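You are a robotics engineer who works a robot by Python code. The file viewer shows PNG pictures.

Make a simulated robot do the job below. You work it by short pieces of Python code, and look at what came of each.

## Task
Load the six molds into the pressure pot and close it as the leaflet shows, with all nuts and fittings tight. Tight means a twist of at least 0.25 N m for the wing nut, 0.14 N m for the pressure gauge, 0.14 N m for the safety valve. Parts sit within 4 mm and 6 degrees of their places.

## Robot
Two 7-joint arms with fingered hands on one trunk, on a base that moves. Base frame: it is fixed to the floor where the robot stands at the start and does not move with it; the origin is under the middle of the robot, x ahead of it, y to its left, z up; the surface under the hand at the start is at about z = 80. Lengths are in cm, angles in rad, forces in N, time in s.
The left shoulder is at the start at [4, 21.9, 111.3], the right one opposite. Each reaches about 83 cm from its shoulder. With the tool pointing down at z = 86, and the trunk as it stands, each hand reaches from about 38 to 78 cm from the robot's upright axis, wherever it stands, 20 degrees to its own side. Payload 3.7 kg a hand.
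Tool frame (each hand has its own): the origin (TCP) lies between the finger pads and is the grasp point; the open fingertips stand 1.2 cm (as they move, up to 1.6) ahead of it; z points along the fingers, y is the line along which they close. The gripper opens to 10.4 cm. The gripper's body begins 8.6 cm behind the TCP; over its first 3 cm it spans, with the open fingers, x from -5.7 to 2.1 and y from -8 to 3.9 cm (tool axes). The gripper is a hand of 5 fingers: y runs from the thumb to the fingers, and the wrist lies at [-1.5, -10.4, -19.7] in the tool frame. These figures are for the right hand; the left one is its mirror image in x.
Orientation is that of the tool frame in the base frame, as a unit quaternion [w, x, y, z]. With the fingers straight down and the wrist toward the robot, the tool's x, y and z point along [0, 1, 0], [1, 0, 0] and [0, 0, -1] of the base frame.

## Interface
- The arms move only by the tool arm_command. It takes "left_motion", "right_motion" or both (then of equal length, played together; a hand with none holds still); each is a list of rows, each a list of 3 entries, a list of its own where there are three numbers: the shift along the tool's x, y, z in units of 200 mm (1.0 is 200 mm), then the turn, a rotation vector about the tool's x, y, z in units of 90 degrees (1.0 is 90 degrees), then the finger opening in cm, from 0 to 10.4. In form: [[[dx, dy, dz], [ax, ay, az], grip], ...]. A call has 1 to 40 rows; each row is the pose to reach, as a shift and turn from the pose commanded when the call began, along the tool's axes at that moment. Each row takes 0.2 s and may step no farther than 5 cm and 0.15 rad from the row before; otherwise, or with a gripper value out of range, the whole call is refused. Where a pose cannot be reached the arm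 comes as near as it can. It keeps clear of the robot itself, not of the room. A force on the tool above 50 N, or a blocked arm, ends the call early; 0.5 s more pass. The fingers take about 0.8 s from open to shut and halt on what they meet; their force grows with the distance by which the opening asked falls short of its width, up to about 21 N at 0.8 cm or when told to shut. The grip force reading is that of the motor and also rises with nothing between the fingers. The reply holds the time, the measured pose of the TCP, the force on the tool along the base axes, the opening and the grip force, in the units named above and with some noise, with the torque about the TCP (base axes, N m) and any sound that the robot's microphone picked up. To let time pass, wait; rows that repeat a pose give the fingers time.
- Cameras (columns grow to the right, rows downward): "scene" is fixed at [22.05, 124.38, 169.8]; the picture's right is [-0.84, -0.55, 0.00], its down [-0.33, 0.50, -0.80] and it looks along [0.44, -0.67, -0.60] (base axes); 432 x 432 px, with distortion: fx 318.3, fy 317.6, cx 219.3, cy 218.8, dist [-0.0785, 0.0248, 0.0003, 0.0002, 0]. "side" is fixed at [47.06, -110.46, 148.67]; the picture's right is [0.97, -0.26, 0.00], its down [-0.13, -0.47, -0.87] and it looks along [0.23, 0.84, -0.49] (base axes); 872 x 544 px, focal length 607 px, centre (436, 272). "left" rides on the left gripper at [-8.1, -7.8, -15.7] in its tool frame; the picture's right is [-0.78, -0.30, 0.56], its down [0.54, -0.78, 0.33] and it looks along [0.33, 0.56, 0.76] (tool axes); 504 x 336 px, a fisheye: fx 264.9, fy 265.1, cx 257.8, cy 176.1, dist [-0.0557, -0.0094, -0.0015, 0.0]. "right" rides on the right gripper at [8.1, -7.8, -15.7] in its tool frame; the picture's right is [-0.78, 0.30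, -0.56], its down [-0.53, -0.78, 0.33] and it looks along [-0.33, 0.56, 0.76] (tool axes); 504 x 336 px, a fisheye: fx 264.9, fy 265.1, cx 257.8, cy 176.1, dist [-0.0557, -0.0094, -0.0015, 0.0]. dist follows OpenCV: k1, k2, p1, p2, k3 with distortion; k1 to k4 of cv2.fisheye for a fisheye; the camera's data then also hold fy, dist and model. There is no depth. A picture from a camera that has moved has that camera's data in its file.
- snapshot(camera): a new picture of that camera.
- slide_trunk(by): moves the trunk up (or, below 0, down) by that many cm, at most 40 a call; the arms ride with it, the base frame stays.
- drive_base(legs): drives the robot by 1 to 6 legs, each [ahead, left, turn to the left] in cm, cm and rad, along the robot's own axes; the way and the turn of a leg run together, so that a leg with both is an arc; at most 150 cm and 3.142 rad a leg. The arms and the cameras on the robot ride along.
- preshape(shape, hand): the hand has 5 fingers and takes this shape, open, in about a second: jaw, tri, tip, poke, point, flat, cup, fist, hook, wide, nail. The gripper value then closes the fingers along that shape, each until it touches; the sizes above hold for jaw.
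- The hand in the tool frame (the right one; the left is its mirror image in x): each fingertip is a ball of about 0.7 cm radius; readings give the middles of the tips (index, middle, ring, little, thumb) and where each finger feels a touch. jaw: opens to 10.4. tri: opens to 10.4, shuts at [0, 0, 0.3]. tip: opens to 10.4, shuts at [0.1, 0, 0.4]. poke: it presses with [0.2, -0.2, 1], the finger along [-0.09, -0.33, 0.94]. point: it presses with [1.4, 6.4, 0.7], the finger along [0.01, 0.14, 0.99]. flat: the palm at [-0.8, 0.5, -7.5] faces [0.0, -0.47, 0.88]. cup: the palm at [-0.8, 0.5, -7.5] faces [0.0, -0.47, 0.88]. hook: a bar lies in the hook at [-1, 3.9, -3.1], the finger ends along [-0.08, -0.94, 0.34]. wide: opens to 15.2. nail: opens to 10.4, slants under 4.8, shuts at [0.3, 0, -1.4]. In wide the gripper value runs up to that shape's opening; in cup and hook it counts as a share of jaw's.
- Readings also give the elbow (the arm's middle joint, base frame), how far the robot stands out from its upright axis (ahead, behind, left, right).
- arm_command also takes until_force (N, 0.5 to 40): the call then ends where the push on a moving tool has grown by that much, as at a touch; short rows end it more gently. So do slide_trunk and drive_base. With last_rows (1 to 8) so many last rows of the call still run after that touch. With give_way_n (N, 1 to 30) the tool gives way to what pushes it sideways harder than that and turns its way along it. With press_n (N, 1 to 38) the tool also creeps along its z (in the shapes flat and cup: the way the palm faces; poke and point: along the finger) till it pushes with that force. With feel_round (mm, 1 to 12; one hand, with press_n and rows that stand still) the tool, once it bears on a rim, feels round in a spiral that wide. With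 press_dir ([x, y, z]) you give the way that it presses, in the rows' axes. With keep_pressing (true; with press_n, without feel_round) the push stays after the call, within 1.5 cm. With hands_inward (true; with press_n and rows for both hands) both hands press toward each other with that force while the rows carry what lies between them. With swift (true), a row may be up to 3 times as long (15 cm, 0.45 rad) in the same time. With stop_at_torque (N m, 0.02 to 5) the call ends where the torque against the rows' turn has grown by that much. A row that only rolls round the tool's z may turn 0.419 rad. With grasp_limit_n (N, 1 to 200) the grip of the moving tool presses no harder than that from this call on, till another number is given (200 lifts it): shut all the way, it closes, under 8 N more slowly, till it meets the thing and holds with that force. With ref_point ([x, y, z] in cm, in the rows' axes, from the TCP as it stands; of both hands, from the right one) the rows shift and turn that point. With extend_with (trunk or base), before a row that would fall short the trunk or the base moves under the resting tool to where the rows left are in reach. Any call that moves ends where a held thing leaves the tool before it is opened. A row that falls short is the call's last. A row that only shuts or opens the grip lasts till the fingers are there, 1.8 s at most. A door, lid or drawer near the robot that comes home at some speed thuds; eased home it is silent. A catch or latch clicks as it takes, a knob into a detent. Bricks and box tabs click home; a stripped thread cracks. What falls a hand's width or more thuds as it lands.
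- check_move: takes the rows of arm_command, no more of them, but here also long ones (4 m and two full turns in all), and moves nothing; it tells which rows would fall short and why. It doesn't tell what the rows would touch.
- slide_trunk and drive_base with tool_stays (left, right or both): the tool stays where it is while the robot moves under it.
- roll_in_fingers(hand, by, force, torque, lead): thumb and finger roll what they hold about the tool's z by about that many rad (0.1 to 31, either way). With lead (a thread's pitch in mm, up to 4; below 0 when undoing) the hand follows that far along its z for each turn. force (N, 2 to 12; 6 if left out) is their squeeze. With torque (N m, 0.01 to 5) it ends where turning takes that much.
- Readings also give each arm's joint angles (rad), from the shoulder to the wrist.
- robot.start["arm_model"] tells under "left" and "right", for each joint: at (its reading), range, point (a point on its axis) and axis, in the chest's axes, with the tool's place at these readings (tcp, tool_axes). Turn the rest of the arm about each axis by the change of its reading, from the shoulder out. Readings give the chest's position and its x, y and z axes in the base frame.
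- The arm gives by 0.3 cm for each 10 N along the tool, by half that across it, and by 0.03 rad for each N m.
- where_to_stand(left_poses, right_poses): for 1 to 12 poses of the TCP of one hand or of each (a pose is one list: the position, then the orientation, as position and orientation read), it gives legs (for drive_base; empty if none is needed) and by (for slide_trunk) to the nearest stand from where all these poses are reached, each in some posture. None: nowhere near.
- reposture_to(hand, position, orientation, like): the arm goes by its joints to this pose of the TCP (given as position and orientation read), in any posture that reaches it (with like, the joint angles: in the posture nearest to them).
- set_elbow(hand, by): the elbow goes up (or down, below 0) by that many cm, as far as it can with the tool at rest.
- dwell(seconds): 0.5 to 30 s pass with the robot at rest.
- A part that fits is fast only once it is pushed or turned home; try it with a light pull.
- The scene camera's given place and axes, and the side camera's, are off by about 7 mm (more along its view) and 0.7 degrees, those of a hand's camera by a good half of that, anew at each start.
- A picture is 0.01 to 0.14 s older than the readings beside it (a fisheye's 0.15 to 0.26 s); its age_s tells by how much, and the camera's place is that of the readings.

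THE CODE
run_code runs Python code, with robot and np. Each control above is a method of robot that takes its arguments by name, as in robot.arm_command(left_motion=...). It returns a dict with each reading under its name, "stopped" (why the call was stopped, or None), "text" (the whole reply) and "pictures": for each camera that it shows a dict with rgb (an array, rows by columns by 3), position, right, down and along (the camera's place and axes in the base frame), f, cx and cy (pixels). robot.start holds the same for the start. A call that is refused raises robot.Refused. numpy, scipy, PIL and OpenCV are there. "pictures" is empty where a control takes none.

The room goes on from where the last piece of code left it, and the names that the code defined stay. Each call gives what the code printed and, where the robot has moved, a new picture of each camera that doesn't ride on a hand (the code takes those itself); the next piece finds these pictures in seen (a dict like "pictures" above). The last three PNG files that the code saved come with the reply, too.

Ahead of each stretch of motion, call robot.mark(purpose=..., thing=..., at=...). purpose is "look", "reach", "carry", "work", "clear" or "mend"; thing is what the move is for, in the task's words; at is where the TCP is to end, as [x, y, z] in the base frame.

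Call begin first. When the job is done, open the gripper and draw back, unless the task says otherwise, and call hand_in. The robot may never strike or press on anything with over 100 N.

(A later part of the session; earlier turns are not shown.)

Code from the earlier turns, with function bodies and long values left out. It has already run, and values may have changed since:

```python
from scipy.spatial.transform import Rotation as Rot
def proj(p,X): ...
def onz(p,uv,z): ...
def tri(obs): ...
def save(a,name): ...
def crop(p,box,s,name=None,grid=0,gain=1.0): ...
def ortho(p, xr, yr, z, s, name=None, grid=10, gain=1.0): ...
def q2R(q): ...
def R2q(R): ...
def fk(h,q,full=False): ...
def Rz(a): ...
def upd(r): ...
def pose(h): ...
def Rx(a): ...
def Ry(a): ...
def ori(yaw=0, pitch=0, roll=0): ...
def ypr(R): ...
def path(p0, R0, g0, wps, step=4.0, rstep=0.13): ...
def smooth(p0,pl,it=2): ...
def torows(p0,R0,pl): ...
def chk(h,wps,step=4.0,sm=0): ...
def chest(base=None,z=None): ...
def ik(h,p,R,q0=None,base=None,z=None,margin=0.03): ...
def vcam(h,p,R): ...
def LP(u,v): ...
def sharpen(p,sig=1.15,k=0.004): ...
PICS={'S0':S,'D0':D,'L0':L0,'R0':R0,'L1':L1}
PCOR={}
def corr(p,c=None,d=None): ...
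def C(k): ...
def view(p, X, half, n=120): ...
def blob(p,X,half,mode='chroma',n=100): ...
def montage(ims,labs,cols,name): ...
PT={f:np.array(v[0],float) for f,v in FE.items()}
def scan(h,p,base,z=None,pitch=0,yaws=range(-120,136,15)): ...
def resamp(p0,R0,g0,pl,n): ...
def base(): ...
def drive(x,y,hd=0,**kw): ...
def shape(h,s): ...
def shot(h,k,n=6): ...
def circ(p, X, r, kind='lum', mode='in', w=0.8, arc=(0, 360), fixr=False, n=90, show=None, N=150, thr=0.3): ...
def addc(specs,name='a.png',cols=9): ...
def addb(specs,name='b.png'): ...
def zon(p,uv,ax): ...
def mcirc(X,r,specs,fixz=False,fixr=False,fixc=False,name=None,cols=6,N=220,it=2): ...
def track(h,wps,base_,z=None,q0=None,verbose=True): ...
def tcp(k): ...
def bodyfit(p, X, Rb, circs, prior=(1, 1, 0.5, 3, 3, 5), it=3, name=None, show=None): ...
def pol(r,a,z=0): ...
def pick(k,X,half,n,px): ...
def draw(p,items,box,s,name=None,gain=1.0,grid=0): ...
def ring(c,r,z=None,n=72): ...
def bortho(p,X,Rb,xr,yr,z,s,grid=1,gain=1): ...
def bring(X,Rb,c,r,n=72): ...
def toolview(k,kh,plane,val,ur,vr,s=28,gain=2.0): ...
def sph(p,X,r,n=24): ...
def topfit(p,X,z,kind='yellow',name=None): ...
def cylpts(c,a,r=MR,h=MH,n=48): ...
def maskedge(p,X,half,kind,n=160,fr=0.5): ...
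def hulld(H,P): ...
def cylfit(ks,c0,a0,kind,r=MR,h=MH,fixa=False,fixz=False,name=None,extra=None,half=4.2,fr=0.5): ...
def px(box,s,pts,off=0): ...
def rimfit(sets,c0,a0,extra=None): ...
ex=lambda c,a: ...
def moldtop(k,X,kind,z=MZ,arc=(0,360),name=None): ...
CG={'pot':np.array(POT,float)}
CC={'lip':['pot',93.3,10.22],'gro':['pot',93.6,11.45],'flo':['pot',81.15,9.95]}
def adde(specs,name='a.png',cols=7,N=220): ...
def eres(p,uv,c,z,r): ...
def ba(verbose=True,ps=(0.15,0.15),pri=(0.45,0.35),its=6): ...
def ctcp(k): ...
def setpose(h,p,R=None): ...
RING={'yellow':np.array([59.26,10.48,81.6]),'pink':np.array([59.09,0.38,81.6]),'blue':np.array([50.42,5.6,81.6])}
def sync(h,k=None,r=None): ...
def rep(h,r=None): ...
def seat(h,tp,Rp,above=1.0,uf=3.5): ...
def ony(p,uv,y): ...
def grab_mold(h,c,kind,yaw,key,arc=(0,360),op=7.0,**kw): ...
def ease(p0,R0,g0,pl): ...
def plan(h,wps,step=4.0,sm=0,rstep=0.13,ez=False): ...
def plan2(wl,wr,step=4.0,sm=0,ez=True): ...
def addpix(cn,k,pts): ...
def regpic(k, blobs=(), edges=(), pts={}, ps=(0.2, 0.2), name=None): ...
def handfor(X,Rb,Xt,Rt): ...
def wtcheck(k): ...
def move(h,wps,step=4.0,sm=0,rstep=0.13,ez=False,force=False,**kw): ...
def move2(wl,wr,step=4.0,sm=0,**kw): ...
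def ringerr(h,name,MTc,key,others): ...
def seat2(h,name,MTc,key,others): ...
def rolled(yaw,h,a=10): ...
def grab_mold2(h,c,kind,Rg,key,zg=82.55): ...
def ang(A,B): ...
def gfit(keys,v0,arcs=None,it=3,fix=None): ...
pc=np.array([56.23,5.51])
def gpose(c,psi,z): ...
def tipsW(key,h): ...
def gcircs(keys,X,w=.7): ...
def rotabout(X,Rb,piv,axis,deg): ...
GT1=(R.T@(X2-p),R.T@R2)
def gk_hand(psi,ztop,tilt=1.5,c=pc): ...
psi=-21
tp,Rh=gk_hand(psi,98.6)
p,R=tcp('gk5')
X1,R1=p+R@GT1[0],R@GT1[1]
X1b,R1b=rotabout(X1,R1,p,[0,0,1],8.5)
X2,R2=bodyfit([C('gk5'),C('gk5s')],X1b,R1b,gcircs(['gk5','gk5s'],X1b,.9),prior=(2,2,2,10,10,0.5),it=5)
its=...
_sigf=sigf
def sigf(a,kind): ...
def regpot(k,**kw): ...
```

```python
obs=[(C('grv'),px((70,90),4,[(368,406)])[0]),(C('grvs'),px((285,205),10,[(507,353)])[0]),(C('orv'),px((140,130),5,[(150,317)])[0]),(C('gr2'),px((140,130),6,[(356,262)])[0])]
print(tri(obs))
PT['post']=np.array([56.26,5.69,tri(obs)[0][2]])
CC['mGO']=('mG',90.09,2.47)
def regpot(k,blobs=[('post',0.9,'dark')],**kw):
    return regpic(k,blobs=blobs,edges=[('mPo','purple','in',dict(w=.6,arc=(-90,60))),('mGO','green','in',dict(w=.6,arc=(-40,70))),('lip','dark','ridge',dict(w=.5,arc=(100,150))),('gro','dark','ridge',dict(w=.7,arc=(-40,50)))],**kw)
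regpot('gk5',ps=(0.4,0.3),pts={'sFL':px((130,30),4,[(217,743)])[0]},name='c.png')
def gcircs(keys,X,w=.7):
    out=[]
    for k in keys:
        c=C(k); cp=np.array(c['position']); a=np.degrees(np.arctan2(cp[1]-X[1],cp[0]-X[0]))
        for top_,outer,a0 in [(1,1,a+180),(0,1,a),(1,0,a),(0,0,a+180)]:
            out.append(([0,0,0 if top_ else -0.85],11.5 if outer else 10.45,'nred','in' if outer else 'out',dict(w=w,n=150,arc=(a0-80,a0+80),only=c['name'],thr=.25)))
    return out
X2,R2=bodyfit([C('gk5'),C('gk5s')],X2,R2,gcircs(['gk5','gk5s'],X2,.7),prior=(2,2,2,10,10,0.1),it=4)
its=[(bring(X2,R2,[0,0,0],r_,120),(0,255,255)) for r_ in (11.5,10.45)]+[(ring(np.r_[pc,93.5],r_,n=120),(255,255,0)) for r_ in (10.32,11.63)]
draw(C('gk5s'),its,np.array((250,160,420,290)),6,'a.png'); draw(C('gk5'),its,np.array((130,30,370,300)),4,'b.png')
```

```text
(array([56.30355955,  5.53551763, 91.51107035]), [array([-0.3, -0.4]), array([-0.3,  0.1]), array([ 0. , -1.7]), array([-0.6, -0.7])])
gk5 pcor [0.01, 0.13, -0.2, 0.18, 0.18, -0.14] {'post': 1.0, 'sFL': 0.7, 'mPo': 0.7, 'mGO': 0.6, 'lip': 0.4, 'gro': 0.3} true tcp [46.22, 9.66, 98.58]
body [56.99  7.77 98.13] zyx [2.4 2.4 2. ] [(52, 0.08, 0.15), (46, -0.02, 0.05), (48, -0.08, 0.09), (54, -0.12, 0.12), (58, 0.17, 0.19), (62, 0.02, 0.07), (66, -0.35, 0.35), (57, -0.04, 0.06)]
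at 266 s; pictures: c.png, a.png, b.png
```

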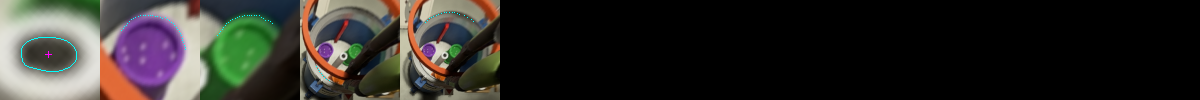

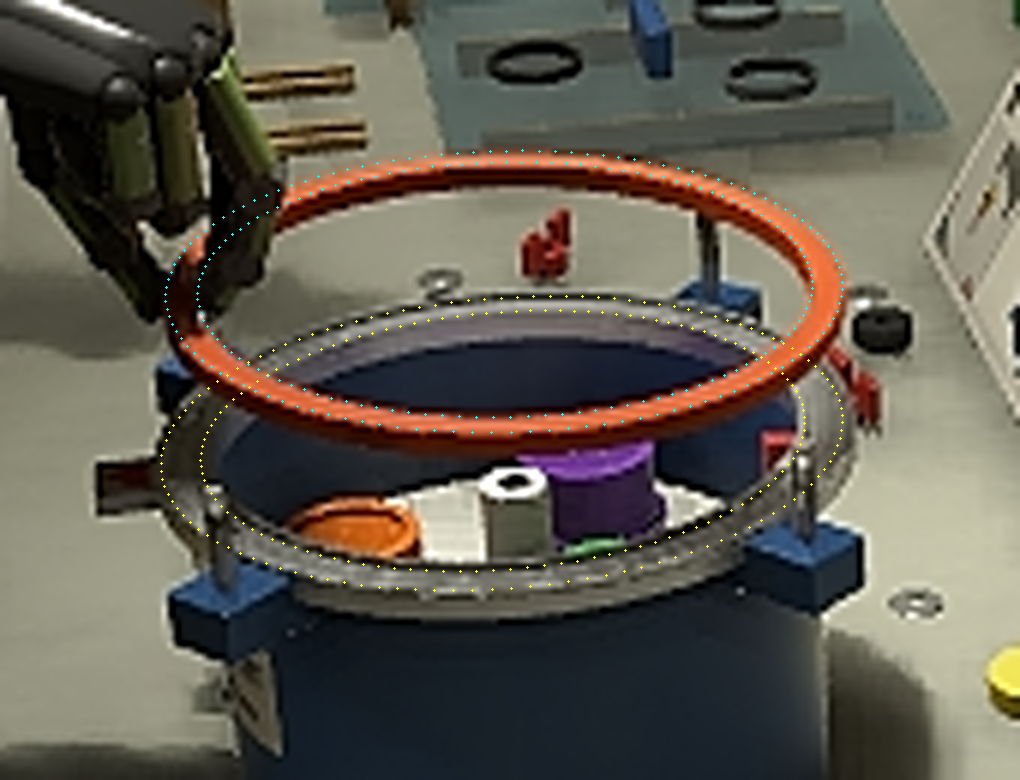

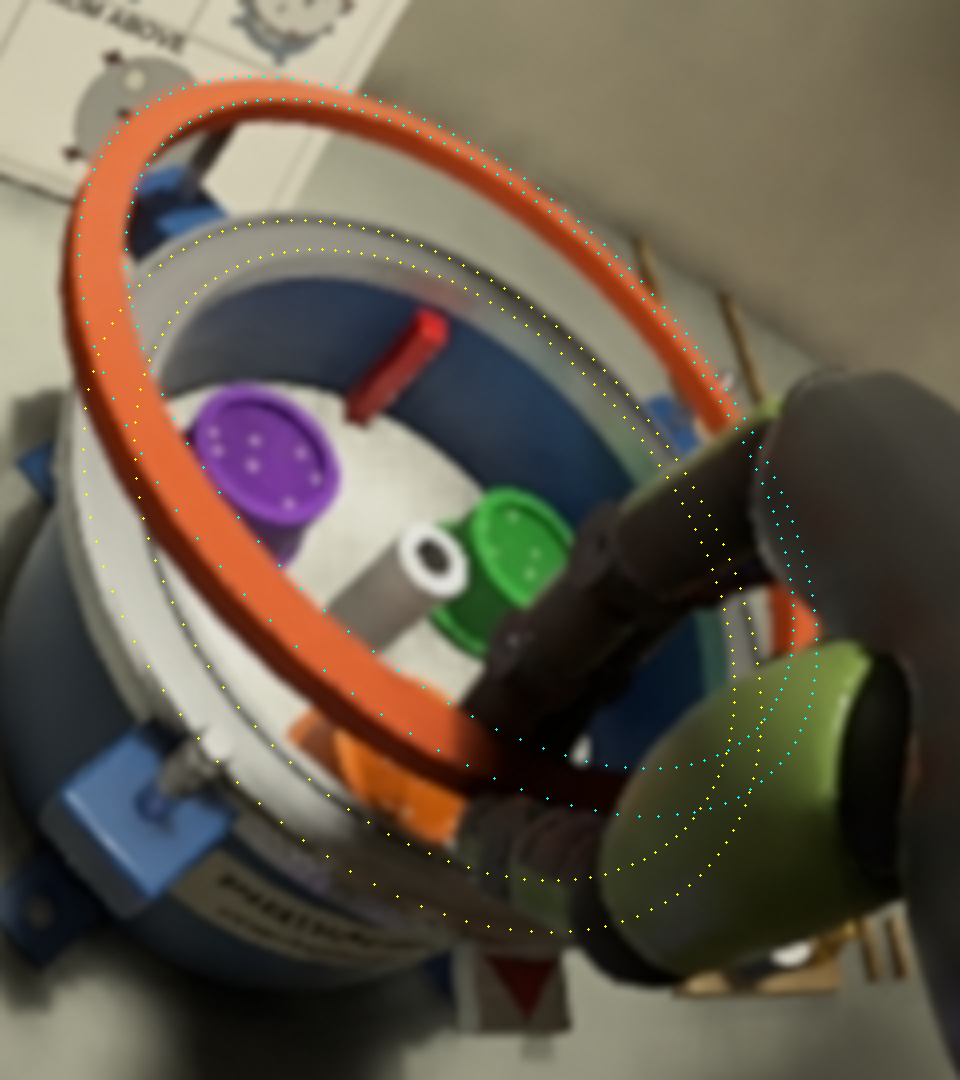

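```python
def align(h,X,Rb,Xd,nd,yaw=0):
    # hand pose that brings body centre X to Xd, its normal to nd, with an extra turn about the vertical
    p,R=pose(h); n=Rb[:,2]; Q=Rz(yaw); n=Q@n; nd=np.array(nd,float); nd/=np.linalg.norm(nd)
    ax=np.cross(n,nd); Q=Rot.from_rotvec(ax/np.linalg.norm(ax)*np.arcsin(np.linalg.norm(ax))).as_matrix()@Q
    return np.array(Xd,float)+Q@(p-X),Q@R
nd=[0.016,-0.005,1]
p1,Rh=align('right',X2,R2,[*pc,98.2],nd,-8); print(p1,ypr(Rh))
p,R=pose('right'); GT2=(R.T@(X2-p),R.T@R2)
r=move('right',[(p1,Rh,None),(p1-[0,0,3.0],Rh,None,0.8)],step=1.0,rstep=0.035,ez=True,until_force=5)
def gkmeas(k,stud=None):
    shot('right',k,4); shot('side',k+'s',6)
    p,R=pose('right'); X,Rb=p+R@GT2[0],R@GT2[1]
    regpot(k,ps=(0.4,0.3))
    X,Rb=bodyfit([C(k),C(k+'s')],X,Rb,gcircs([k,k+'s'],X,.7),prior=(2,2,2,10,10,0.1),it=4)
    its=[(bring(X,Rb,[0,0,0],r_,120),(0,255,255)) for r_ in (11.5,10.45)]+[(ring(np.r_[pc,93.5],r_,n=120),(255,255,0)) for r_ in (10.32,11.63)]
    draw(C(k+'s'),its,np.array((260,180,410,280)),7,'a.png'); draw(C(k),its,np.array((130,30,370,300)),4,'b.png')
    print('centre error',np.round(X[:2]-pc,2),'normal',np.round(Rb[:,2],3)); return X,Rb
X3,R3=gkmeas('gk6')
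```

```text
[45.99775137  8.68540043 98.34572023] [-28.89  13.76  -1.43]
right p [45.85, 8.69, 95.34] ypr [-28.9, 14.0, -1.2] F [-0.5, -0.7, -0.2] T [0.0, 0.07, 0.04] w 0.5 gf 21.1 q [1.98, -0.08, -1.76, 2.19, -1.72, 1.98, -0.47]
      {'right_touch': [[0.87, 0.18, 0.21], [-0.9, 0.24, 0.35], None, None, [0.11, -0.9, 0.4]]}
gk6 pcor [-0.11, 0.1, -0.34, 0.14, -0.03, -0.06] {'post': 1.6, 'mPo': 0.3, 'mGO': 0.5, 'lip': 0.5, 'gro': 0.3} true tcp [45.69, 9.03, 95.35]
body [55.56  4.09 95.63] zyx [-5.6 -0.7 -1.2] [(43, 0.2, 0.22), (44, 0.05, 0.07), (44, -0.12, 0.22), (43, -0.06, 0.07), (61, 0.08, 0.14), (58, 0.03, 0.11), (46, -0.28, 0.28), (59, -0.09, 0.12)]
centre error [-0.67 -1.42] normal [-0.01   0.022  1.   ]
at 268 s; pictures: scene, side, a.png, b.png
```

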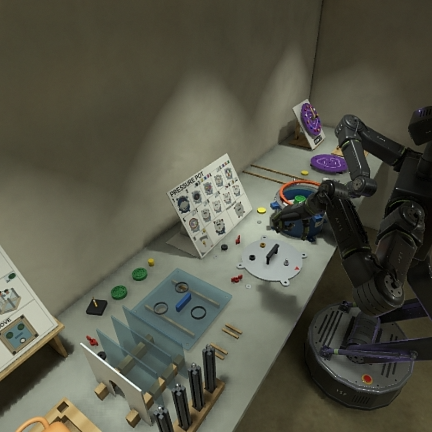

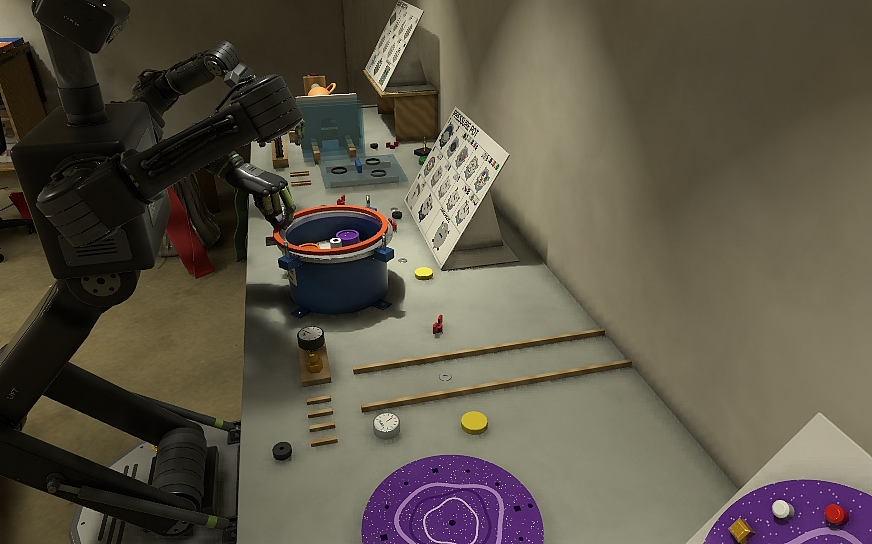

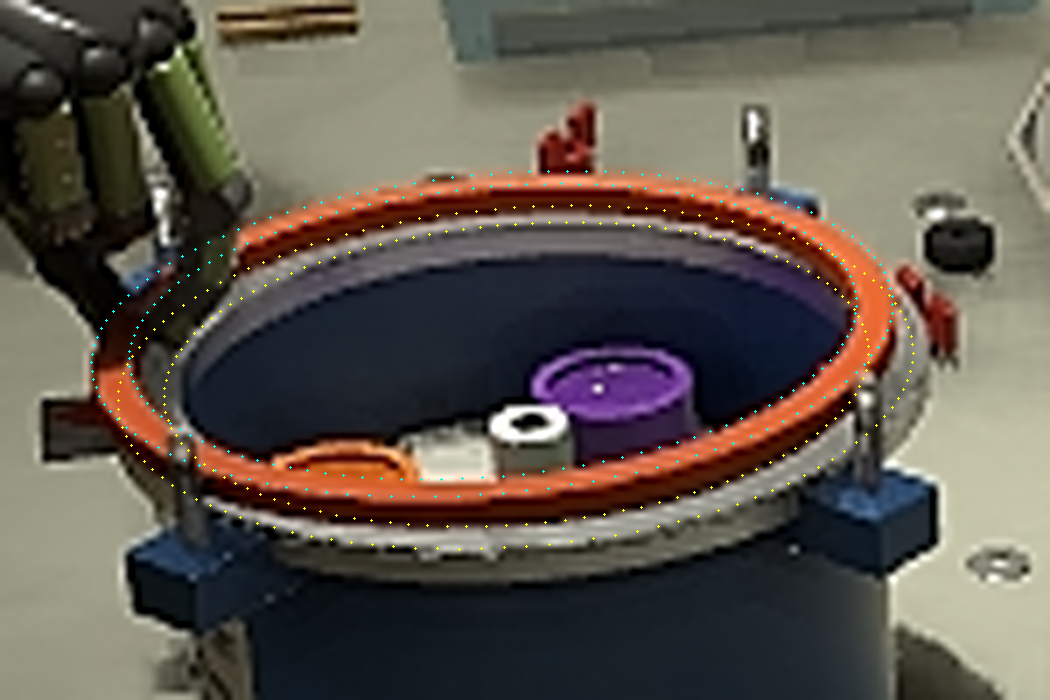

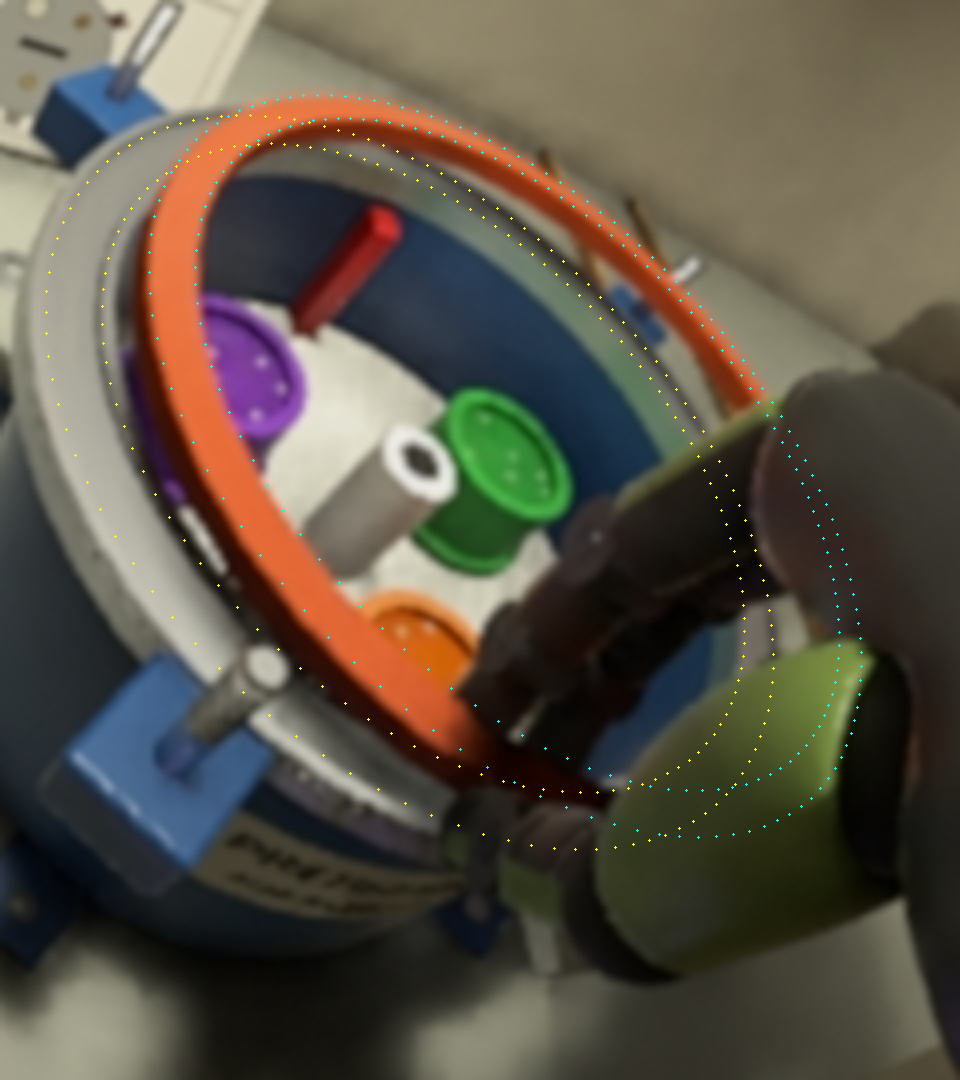

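```python
pt,Rt=ctcp('gk6'); p,R=pose('right')
dd=np.degrees(np.arctan2(*(pc-pt[:2])[::-1])-np.arctan2(*(X3[:2]-pt[:2])[::-1])); print(dd)
p1,Rh=align('right',X3,R3,[*pc,95.1],[0.016,-0.005,1],dd); print(p1,ypr(Rh))
GT2=(R.T@(X3-p),R.T@R3)
r=move('right',[(p1,Rh,None)],step=0.3,rstep=0.02,ez=True,until_force=5)
X3,R3=gkmeas('gk7')
```

```text
8.112670556361351
[45.96122726  8.69562069 95.1917266 ] [-20.75  11.94  -0.43]
right p [46.01, 8.8, 95.34] ypr [-21.0, 11.7, -0.6] F [0.5, -1.0, 0.1] T [0.03, 0.1, -0.01] w 0.51 gf 20.7 q [2.08, -0.02, -1.81, 2.27, -1.76, 1.79, -0.56]
      {'right_touch': [[1.17, 0.26, 0.23], [-1.05, 0.17, 0.16], None, None, [0.3, -0.9, 0.37]]}
gk7 pcor [-0.05, 0.07, -0.17, 0.32, 0.04, -0.01] {'post': 1.4, 'mPo': 0.4, 'mGO': 0.4, 'lip': 0.6, 'gro': 0.3} true tcp [45.83, 9.04, 95.31]
body [55.77  4.58 95.06] zyx [2.3 0.8 1.5] [(46, 0.01, 0.05), (39, 0.04, 0.05), (39, -0.12, 0.17), (43, -0.37, 0.37), (58, 0.14, 0.16), (55, 0.02, 0.14), (49, -0.37, 0.37), (53, -0.07, 0.14)]
centre error [-0.46 -0.93] normal [ 0.016 -0.025  1.   ]
at 271 s; pictures: scene, side, a.png, b.png
```

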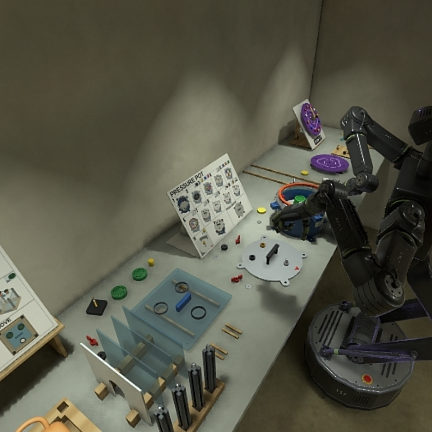

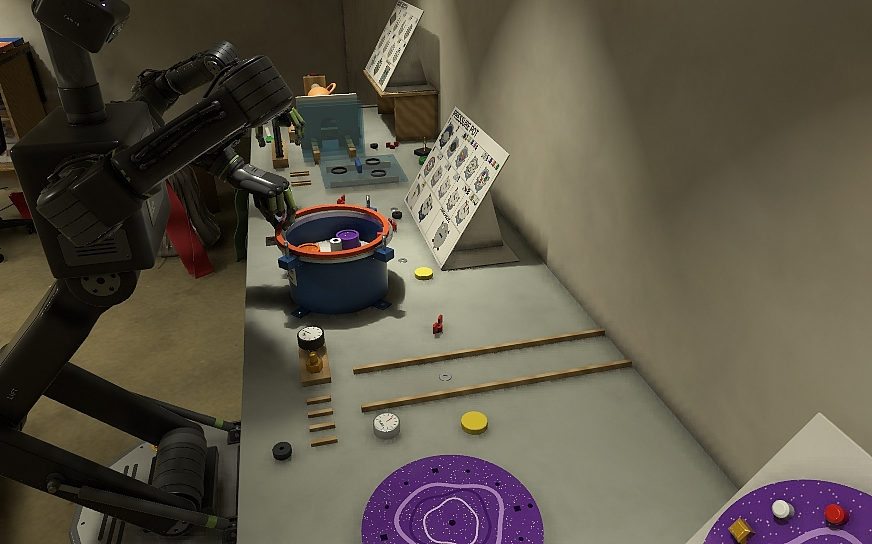

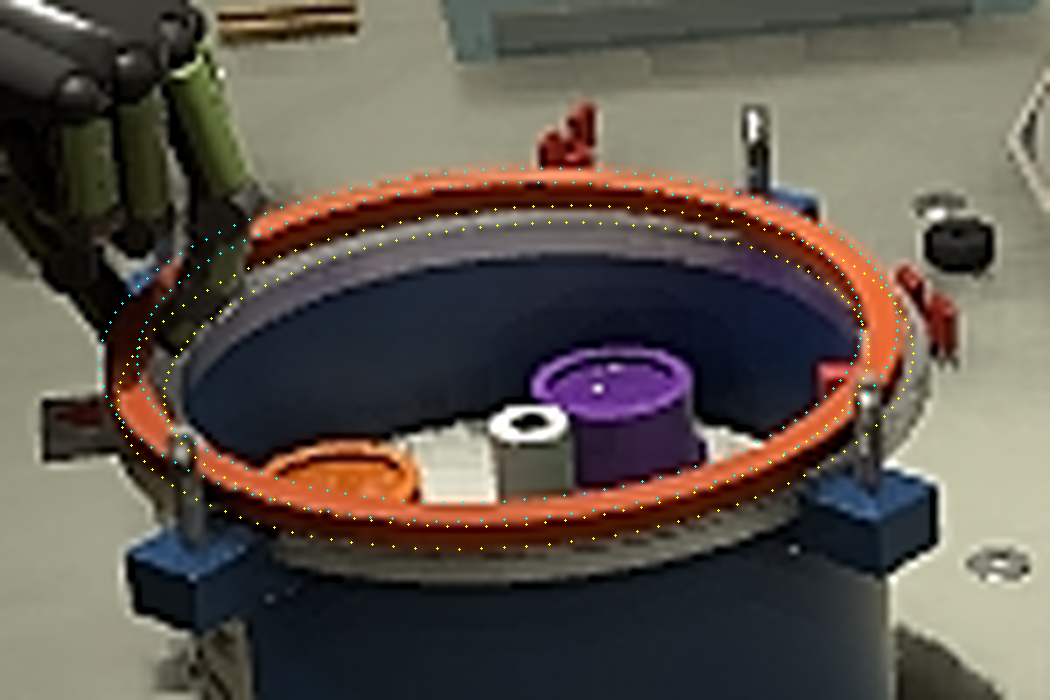

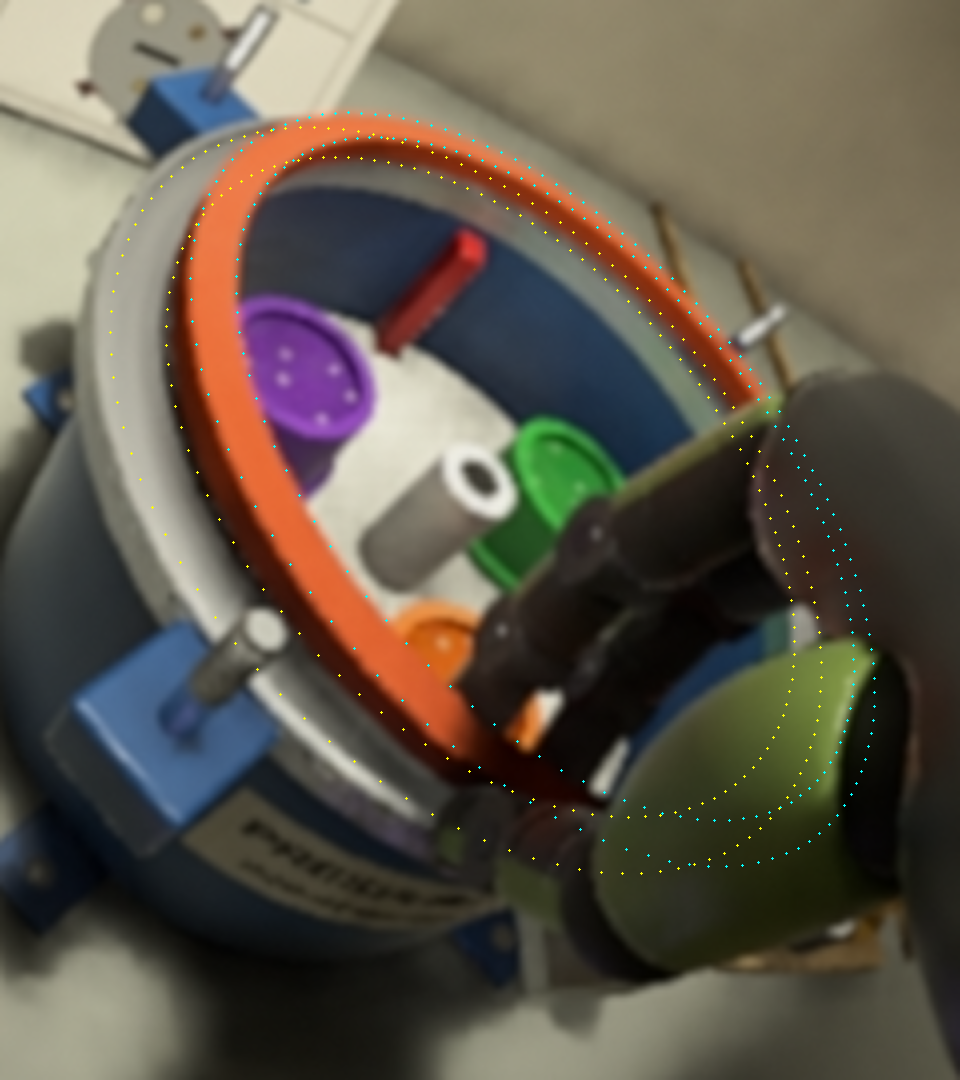

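```python
p,R=pose('right'); e=pc-X3[:2]; GT2=(R.T@(X3-p),R.T@R3)
y_,pi_,ro_=ypr(R); Rh=ori(y_,9.0,0.3)
print(np.round((Rh@GT2[1])[:,2],3))
r=move('right',[(p+[e[0],e[1],-0.05],ori(y_,11.5,0.3),None),([p[0]+e[0],p[1]+e[1],94.7],Rh,None)],step=0.3,rstep=0.02,ez=True,until_force=4)
p,R=pose('right'); GT2=(R.T@(np.r_[pc,94.4]-p),R.T)
X3,R3=gkmeas('gk8')
```

```text
[ 0.054 -0.056  0.997]
right p [46.55, 9.7, 95.19] ypr [-20.8, 10.5, 0.4] F [-0.2, 0.7, 0.0] T [0.0, 0.07, 0.03] w 0.61 gf 21.7 q [2.08, -0.02, -1.8, 2.24, -1.77, 1.77, -0.58]
     stopped in row 7 (right hand): the force on the tool changed by as much as was asked; the commanded pose now lies on the row's line, as far along as the tool go {'right_touch': [[0.75, 0.34, 0.22], [-0.86, 0.3, 0.28], None, None, [0.11, -0.82, 0.3]]}
gk8 pcor [0.13, 0.22, 0.28, -0.08, 0.38, -0.26] {'post': 0.9, 'mPo': 1.1, 'mGO': 0.6, 'lip': 2.7, 'gro': 0.7} true tcp [46.51, 9.57, 94.88]
body [56.56  6.03 94.46] zyx [0.  0.1 0.1] [(44, 0.07, 0.12), (27, 0.81, 0.81), (38, 0.01, 0.1), (43, -0.02, 0.07), (58, -0.06, 0.19), (29, -0.09, 0.09), (49, -0.01, 0.13), (50, 0.28, 0.28)]
centre error [0.33 0.52] normal [ 0.001 -0.002  1.   ]
at 273 s; pictures: scene, side, a.png, b.png
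```

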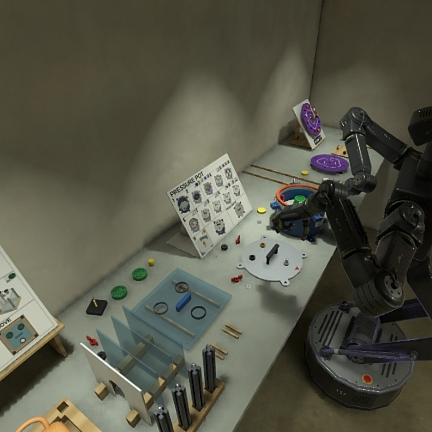

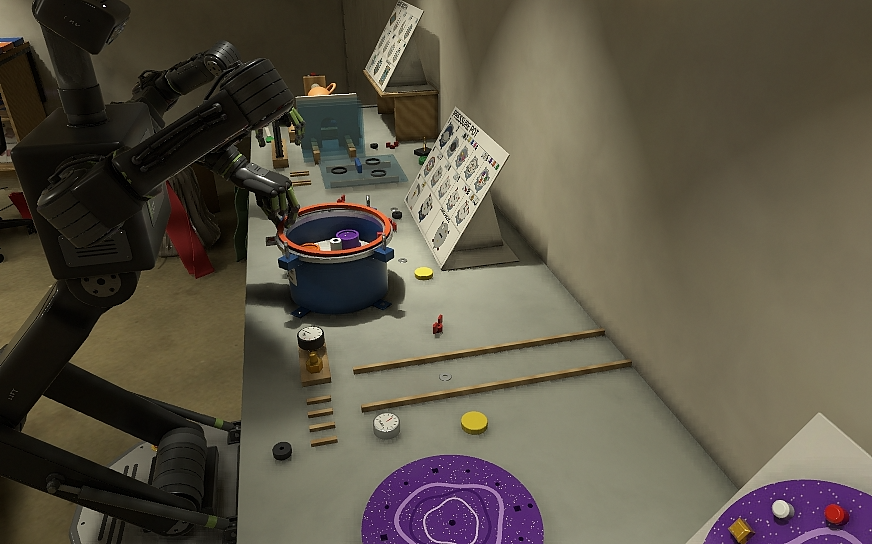

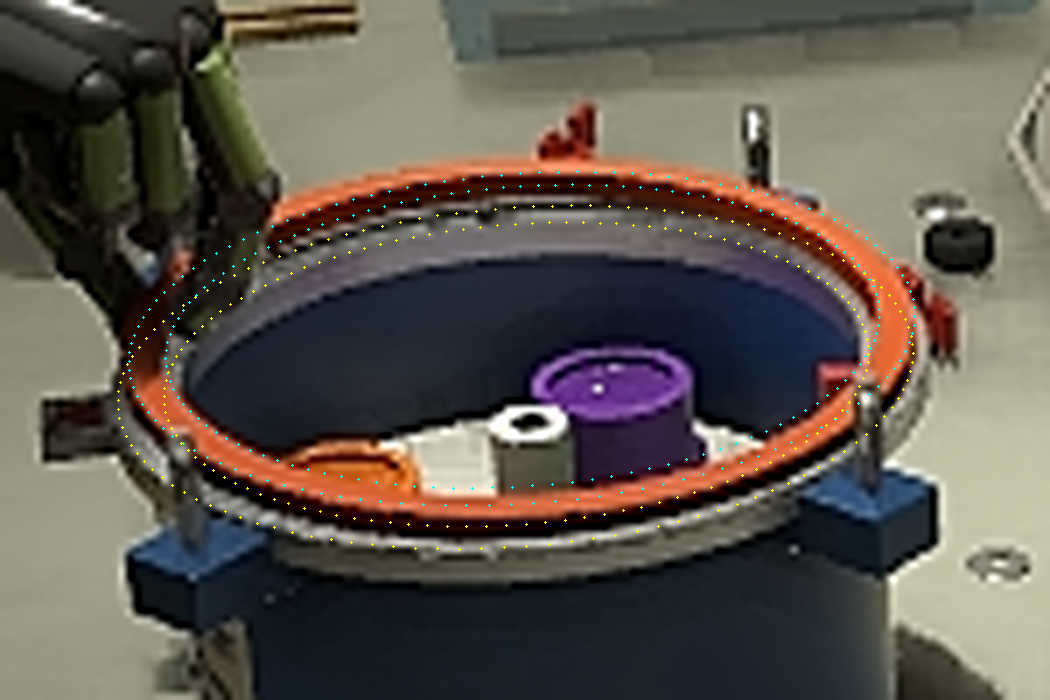

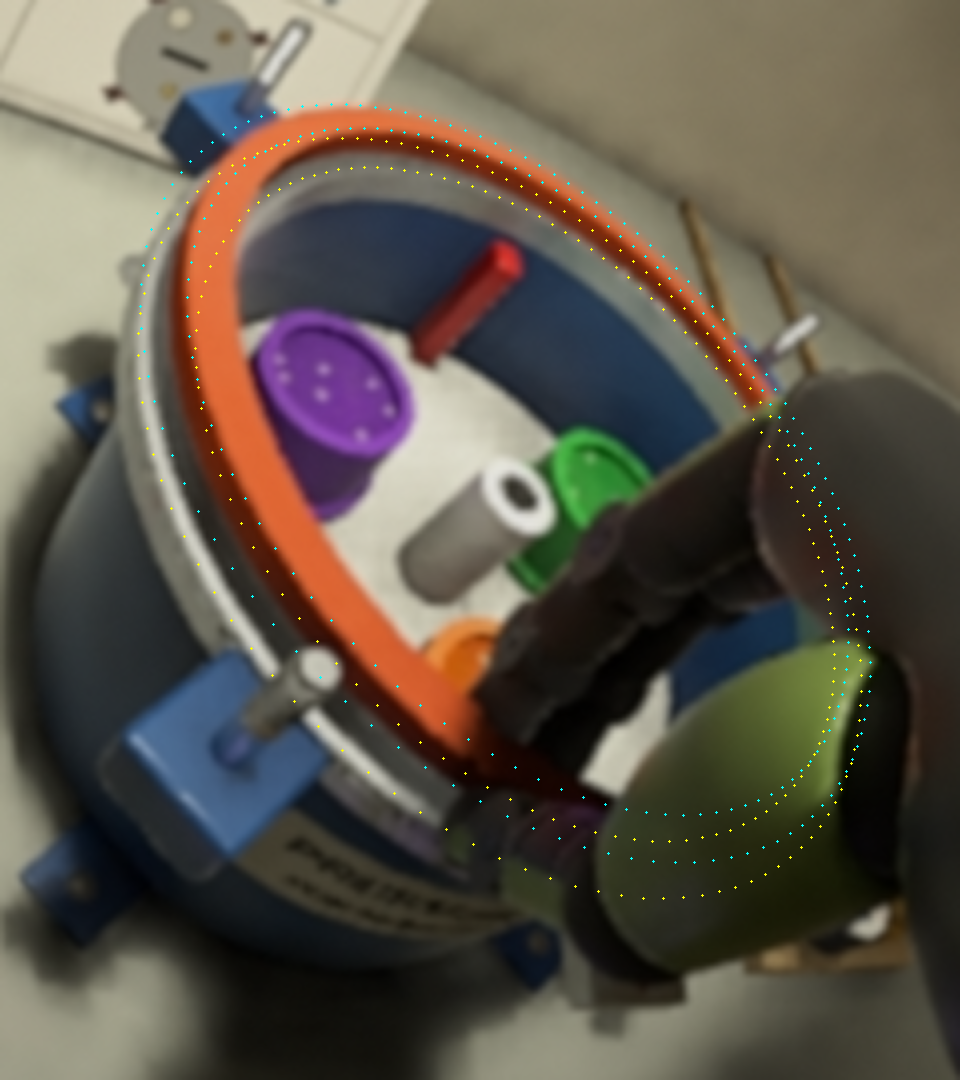

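```python
def regpot2(k,pts,**kw):
    return regpic(k,blobs=[('post',0.9,'dark')],edges=[('mPo','purple','in',dict(w=.6,arc=(-90,60))),('mGO','green','in',dict(w=.6,arc=(0,70)))],pts=pts,**kw)
P_=px((130,30),4,[(319,668),(296,28),(812,321)])
regpot2('gk8',dict(zip(['sFL','sBL','sBR'],P_)),ps=(0.3,0.3))
def gcircs(keys,X,w=.7):
    out=[]
    for k in keys:
        c=C(k); cp=np.array(c['position']); a=np.degrees(np.arctan2(cp[1]-X[1],cp[0]-X[0]))
        for top_,outer,a0,kind in [(1,1,a+180,'red'),(1,1,a,'red'),(1,0,a,'red'),(1,0,a+180,'red')]:
            arc=(a0-85,a0+85)
            if c['name']=='right': arc=(a-85,a-5) if a0==a else (a0-15,a0+85)
            out.append(([0,0,0],11.49 if outer else 10.46,kind,'in' if outer else 'out',dict(w=w,n=150,arc=arc,only=c['name'],thr=.35)))
    return out
def gkfit(k,X,Rb):
    X,Rb=bodyfit([C(k),C(k+'s')],X,Rb,gcircs([k,k+'s'],X,.6),prior=(2,2,2,10,10,0.1),it=5)
    its=[(bring(X,Rb,[0,0,0],r_,120),(0,255,255)) for r_ in (11.5,10.45)]+[(ring(np.r_[pc,93.5],r_,n=120),(255,255,0)) for r_ in (10.32,11.63)]
    draw(C(k+'s'),its,np.array((260,180,410,280)),7,'a.png'); draw(C(k),its,np.array((130,30,370,300)),4,'b.png')
    print('centre error',np.round(X[:2]-pc,2),'normal',np.round(Rb[:,2],3)); return X,Rb
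X3,R3=gkfit('gk8',np.array([56.4,5.7,94.85]),Rx(2)@Ry(1))
```

```text
gk8 pcor [-0.16, 0.18, 0.01, 0.06, -0.06, -0.02] {'post': 1.4, 'sFL': 0.4, 'sBL': 1.0, 'sBR': 1.1, 'mPo': 0.5, 'mGO': 0.5} true tcp [46.38, 9.82, 94.97]
body [56.37  5.54 94.78] zyx [0.  1.4 2.3] [(41, 0.02, 0.06), (33, 0.14, 0.14), (33, -0.05, 0.05), (41, -0.39, 0.39), (55, 0.09, 0.09), (50, 0.1, 0.11), (58, -0.14, 0.15), (58, -0.18, 0.18)]
centre error [0.14 0.03] normal [ 0.025 -0.04   0.999]
at 273 s; pictures: a.png, b.png
```

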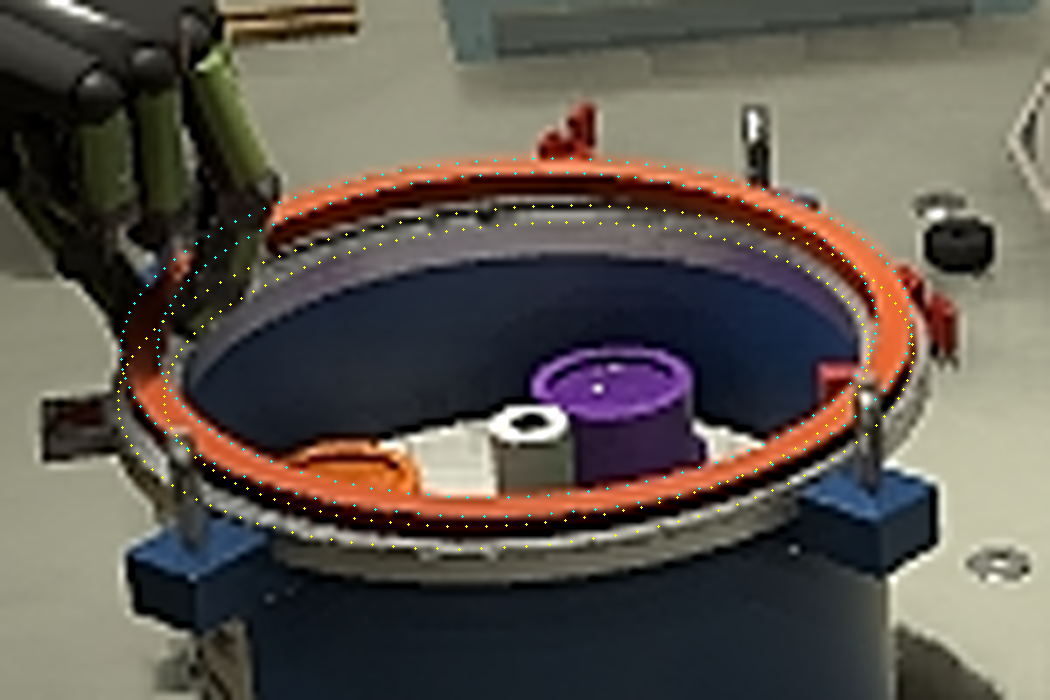

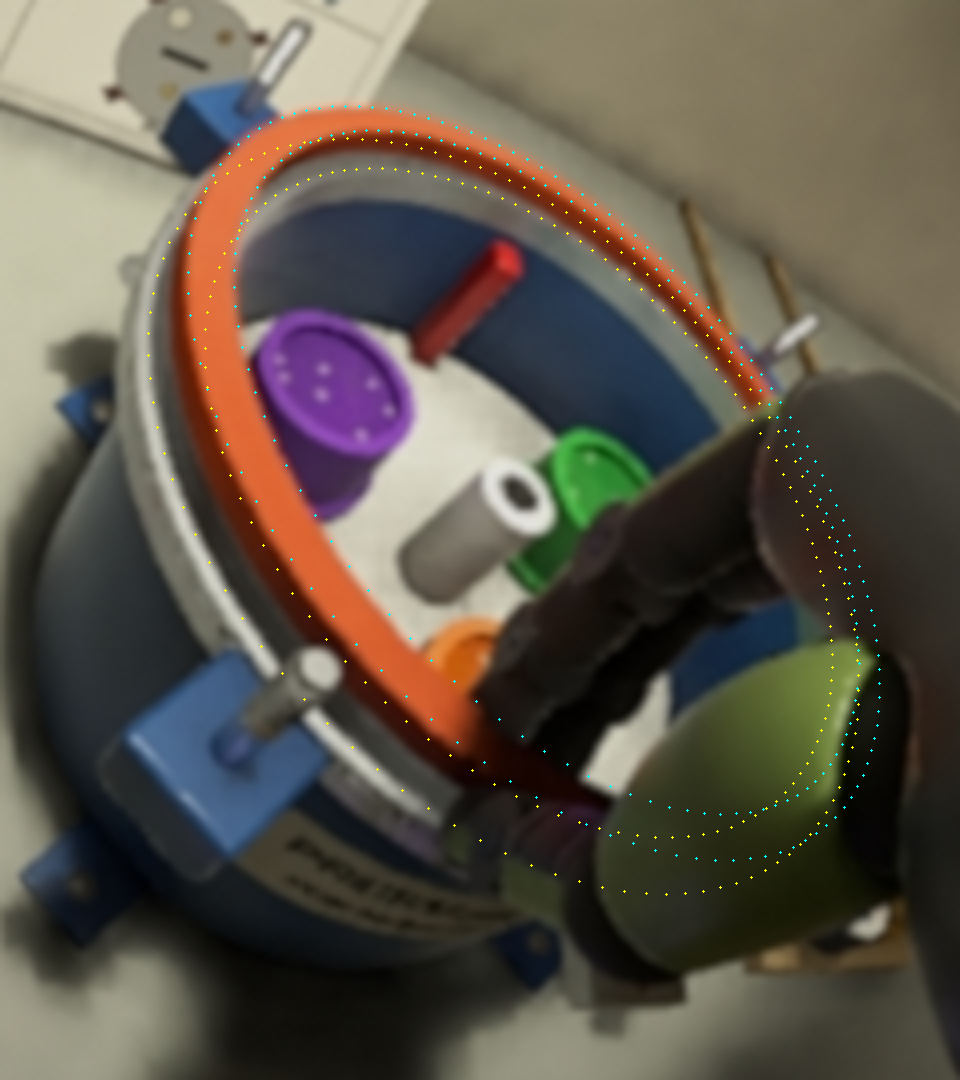

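```python
p1,Rh=align('right',X3,R3,[pc[0],pc[1],94.15],[0.025,-0.012,1],0); print(p1,ypr(Rh),pose('right')[0])
r=move('right',[(p1,Rh,None)],step=0.15,rstep=0.01,until_force=5)
def studs(k,names=('sFL','sBL','sBR')):
    # stud tops: predicted by the last registration, then shown for a check
    c=C(k); return {n:proj(c,PT[n]) for n in names}
shot('right','gk9',4); shot('side','gk9s',6)
PCOR['gk9']=PCOR['gk8'].copy()
X3,R3=gkfit('gk9',np.array([pc[0],pc[1],94.3]),Rx(.7)@Ry(1))
```

```text
[46.4019804   9.67736693 94.43694353] [-20.78  11.08  -1.13] [46.54913198  9.70283901 95.18973387]
right p [46.37, 9.7, 94.96] ypr [-20.8, 10.0, -0.2] F [-1.0, 0.9, 0.5] T [0.02, 0.1, 0.01] w 0.64 gf 20.7 q [2.07, -0.02, -1.8, 2.24, -1.76, 1.77, -0.59]
     stopped in row 5 (right hand): the force on the tool changed by as much as was asked; the commanded pose now lies on the row's line, as far along as the tool go {'right_touch': [[0.7, 0.28, 0.23], [-0.87, 0.29, 0.23], None, None, [-0.08, -0.88, 0.39]]}
body [56.31  5.55 94.56] zyx [0.  1.9 1.6] [(41, -0.02, 0.08), (33, 0.11, 0.11), (33, -0.1, 0.12), (41, -0.36, 0.36), (57, 0.27, 0.27), (61, 0.03, 0.09), (56, -0.2, 0.2), (56, 0.0, 0.1)]
centre error [0.08 0.04] normal [ 0.033 -0.027  0.999]
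at 274 s; pictures: scene, side, a.png, b.png
```

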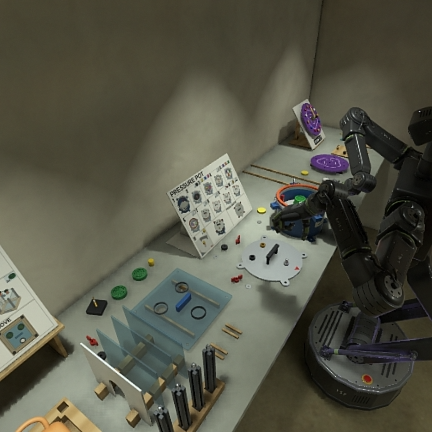

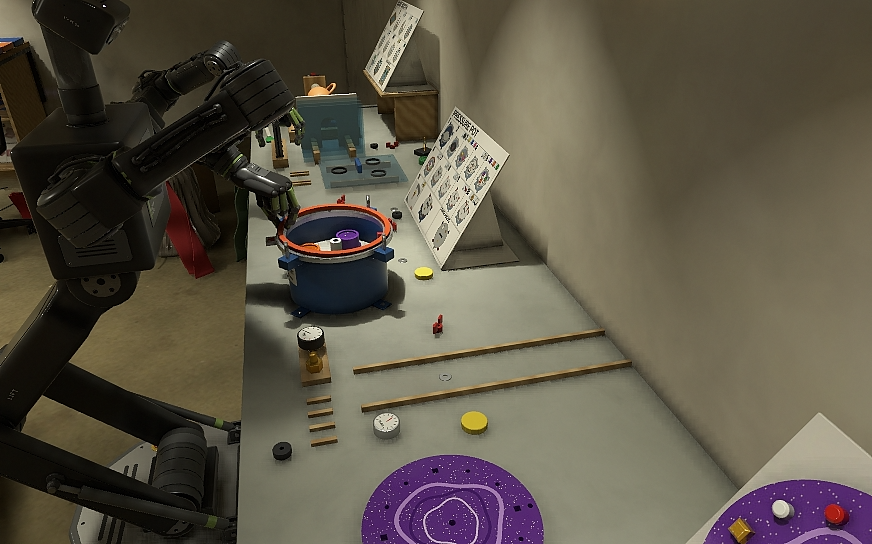

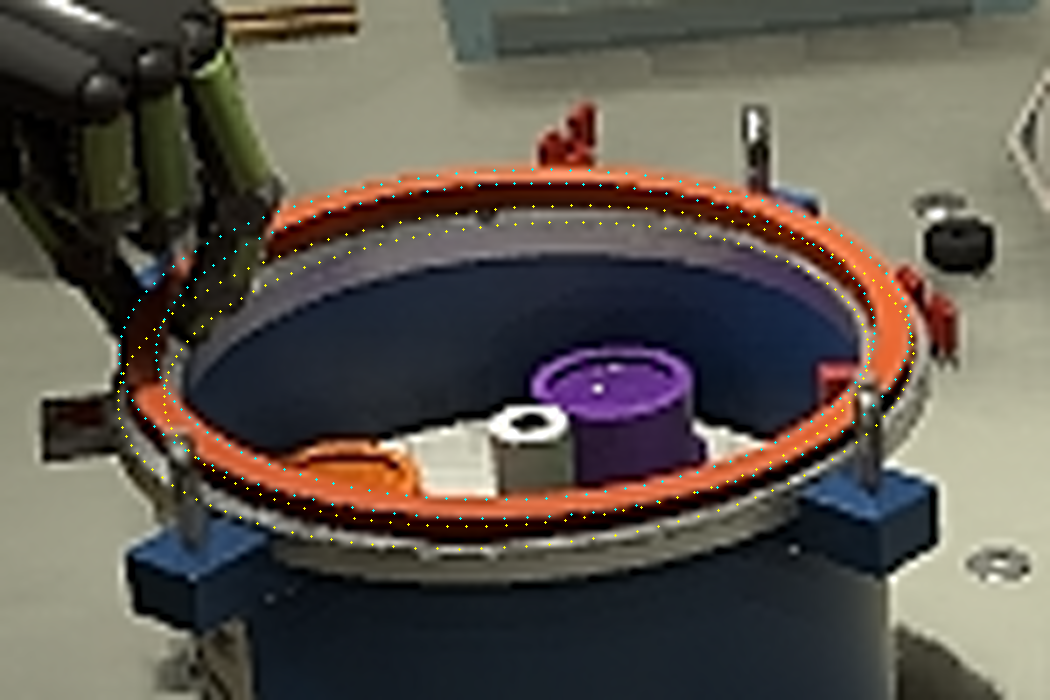

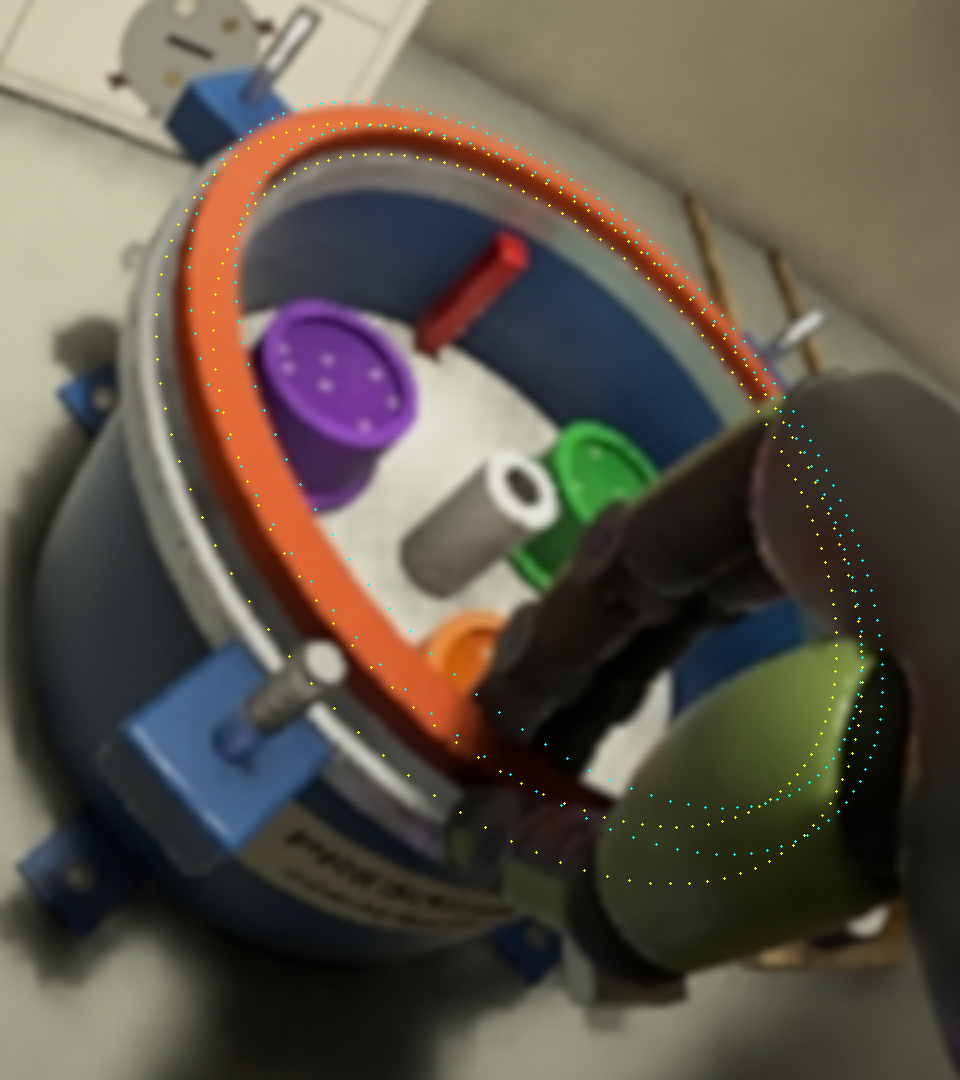

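```python
p,R=pose('right')
robot.mark(purpose='clear',thing='gasket',at=[47.5,8.0,101.0])
r=move('right',[(p+[0,0,0.05],None,0.6),(None,None,1.0),(None,None,1.4),(None,None,2.2),(p+[0,0,2],None,2.6),([47.5,8.0,101.0],ori(-22,4),3.0)],step=2.0,ez=True)
shot('right','gk10',4); shot('side','gk10s',8)
draw(C('gk10'),[(PT[n],(0,255,0)) for n in ('sFL','sBL','sBR','sFR','post')],np.array((110,60,370,320)),4,'b.png')
crop(PICS['gk10s'],(260,180,410,280),7,'a.png')
```

```text
right p [47.44, 8.12, 100.94] ypr [-21.8, 4.1, -0.2] F [-0.5, 0.4, -0.5] T [-0.01, -0.02, -0.01] w 2.92 gf 0.1 q [2.2, 0.16, -1.7, 2.18, -1.58, 1.7, -0.82]
at 277 s; pictures: scene, side, b.png, a.png
```

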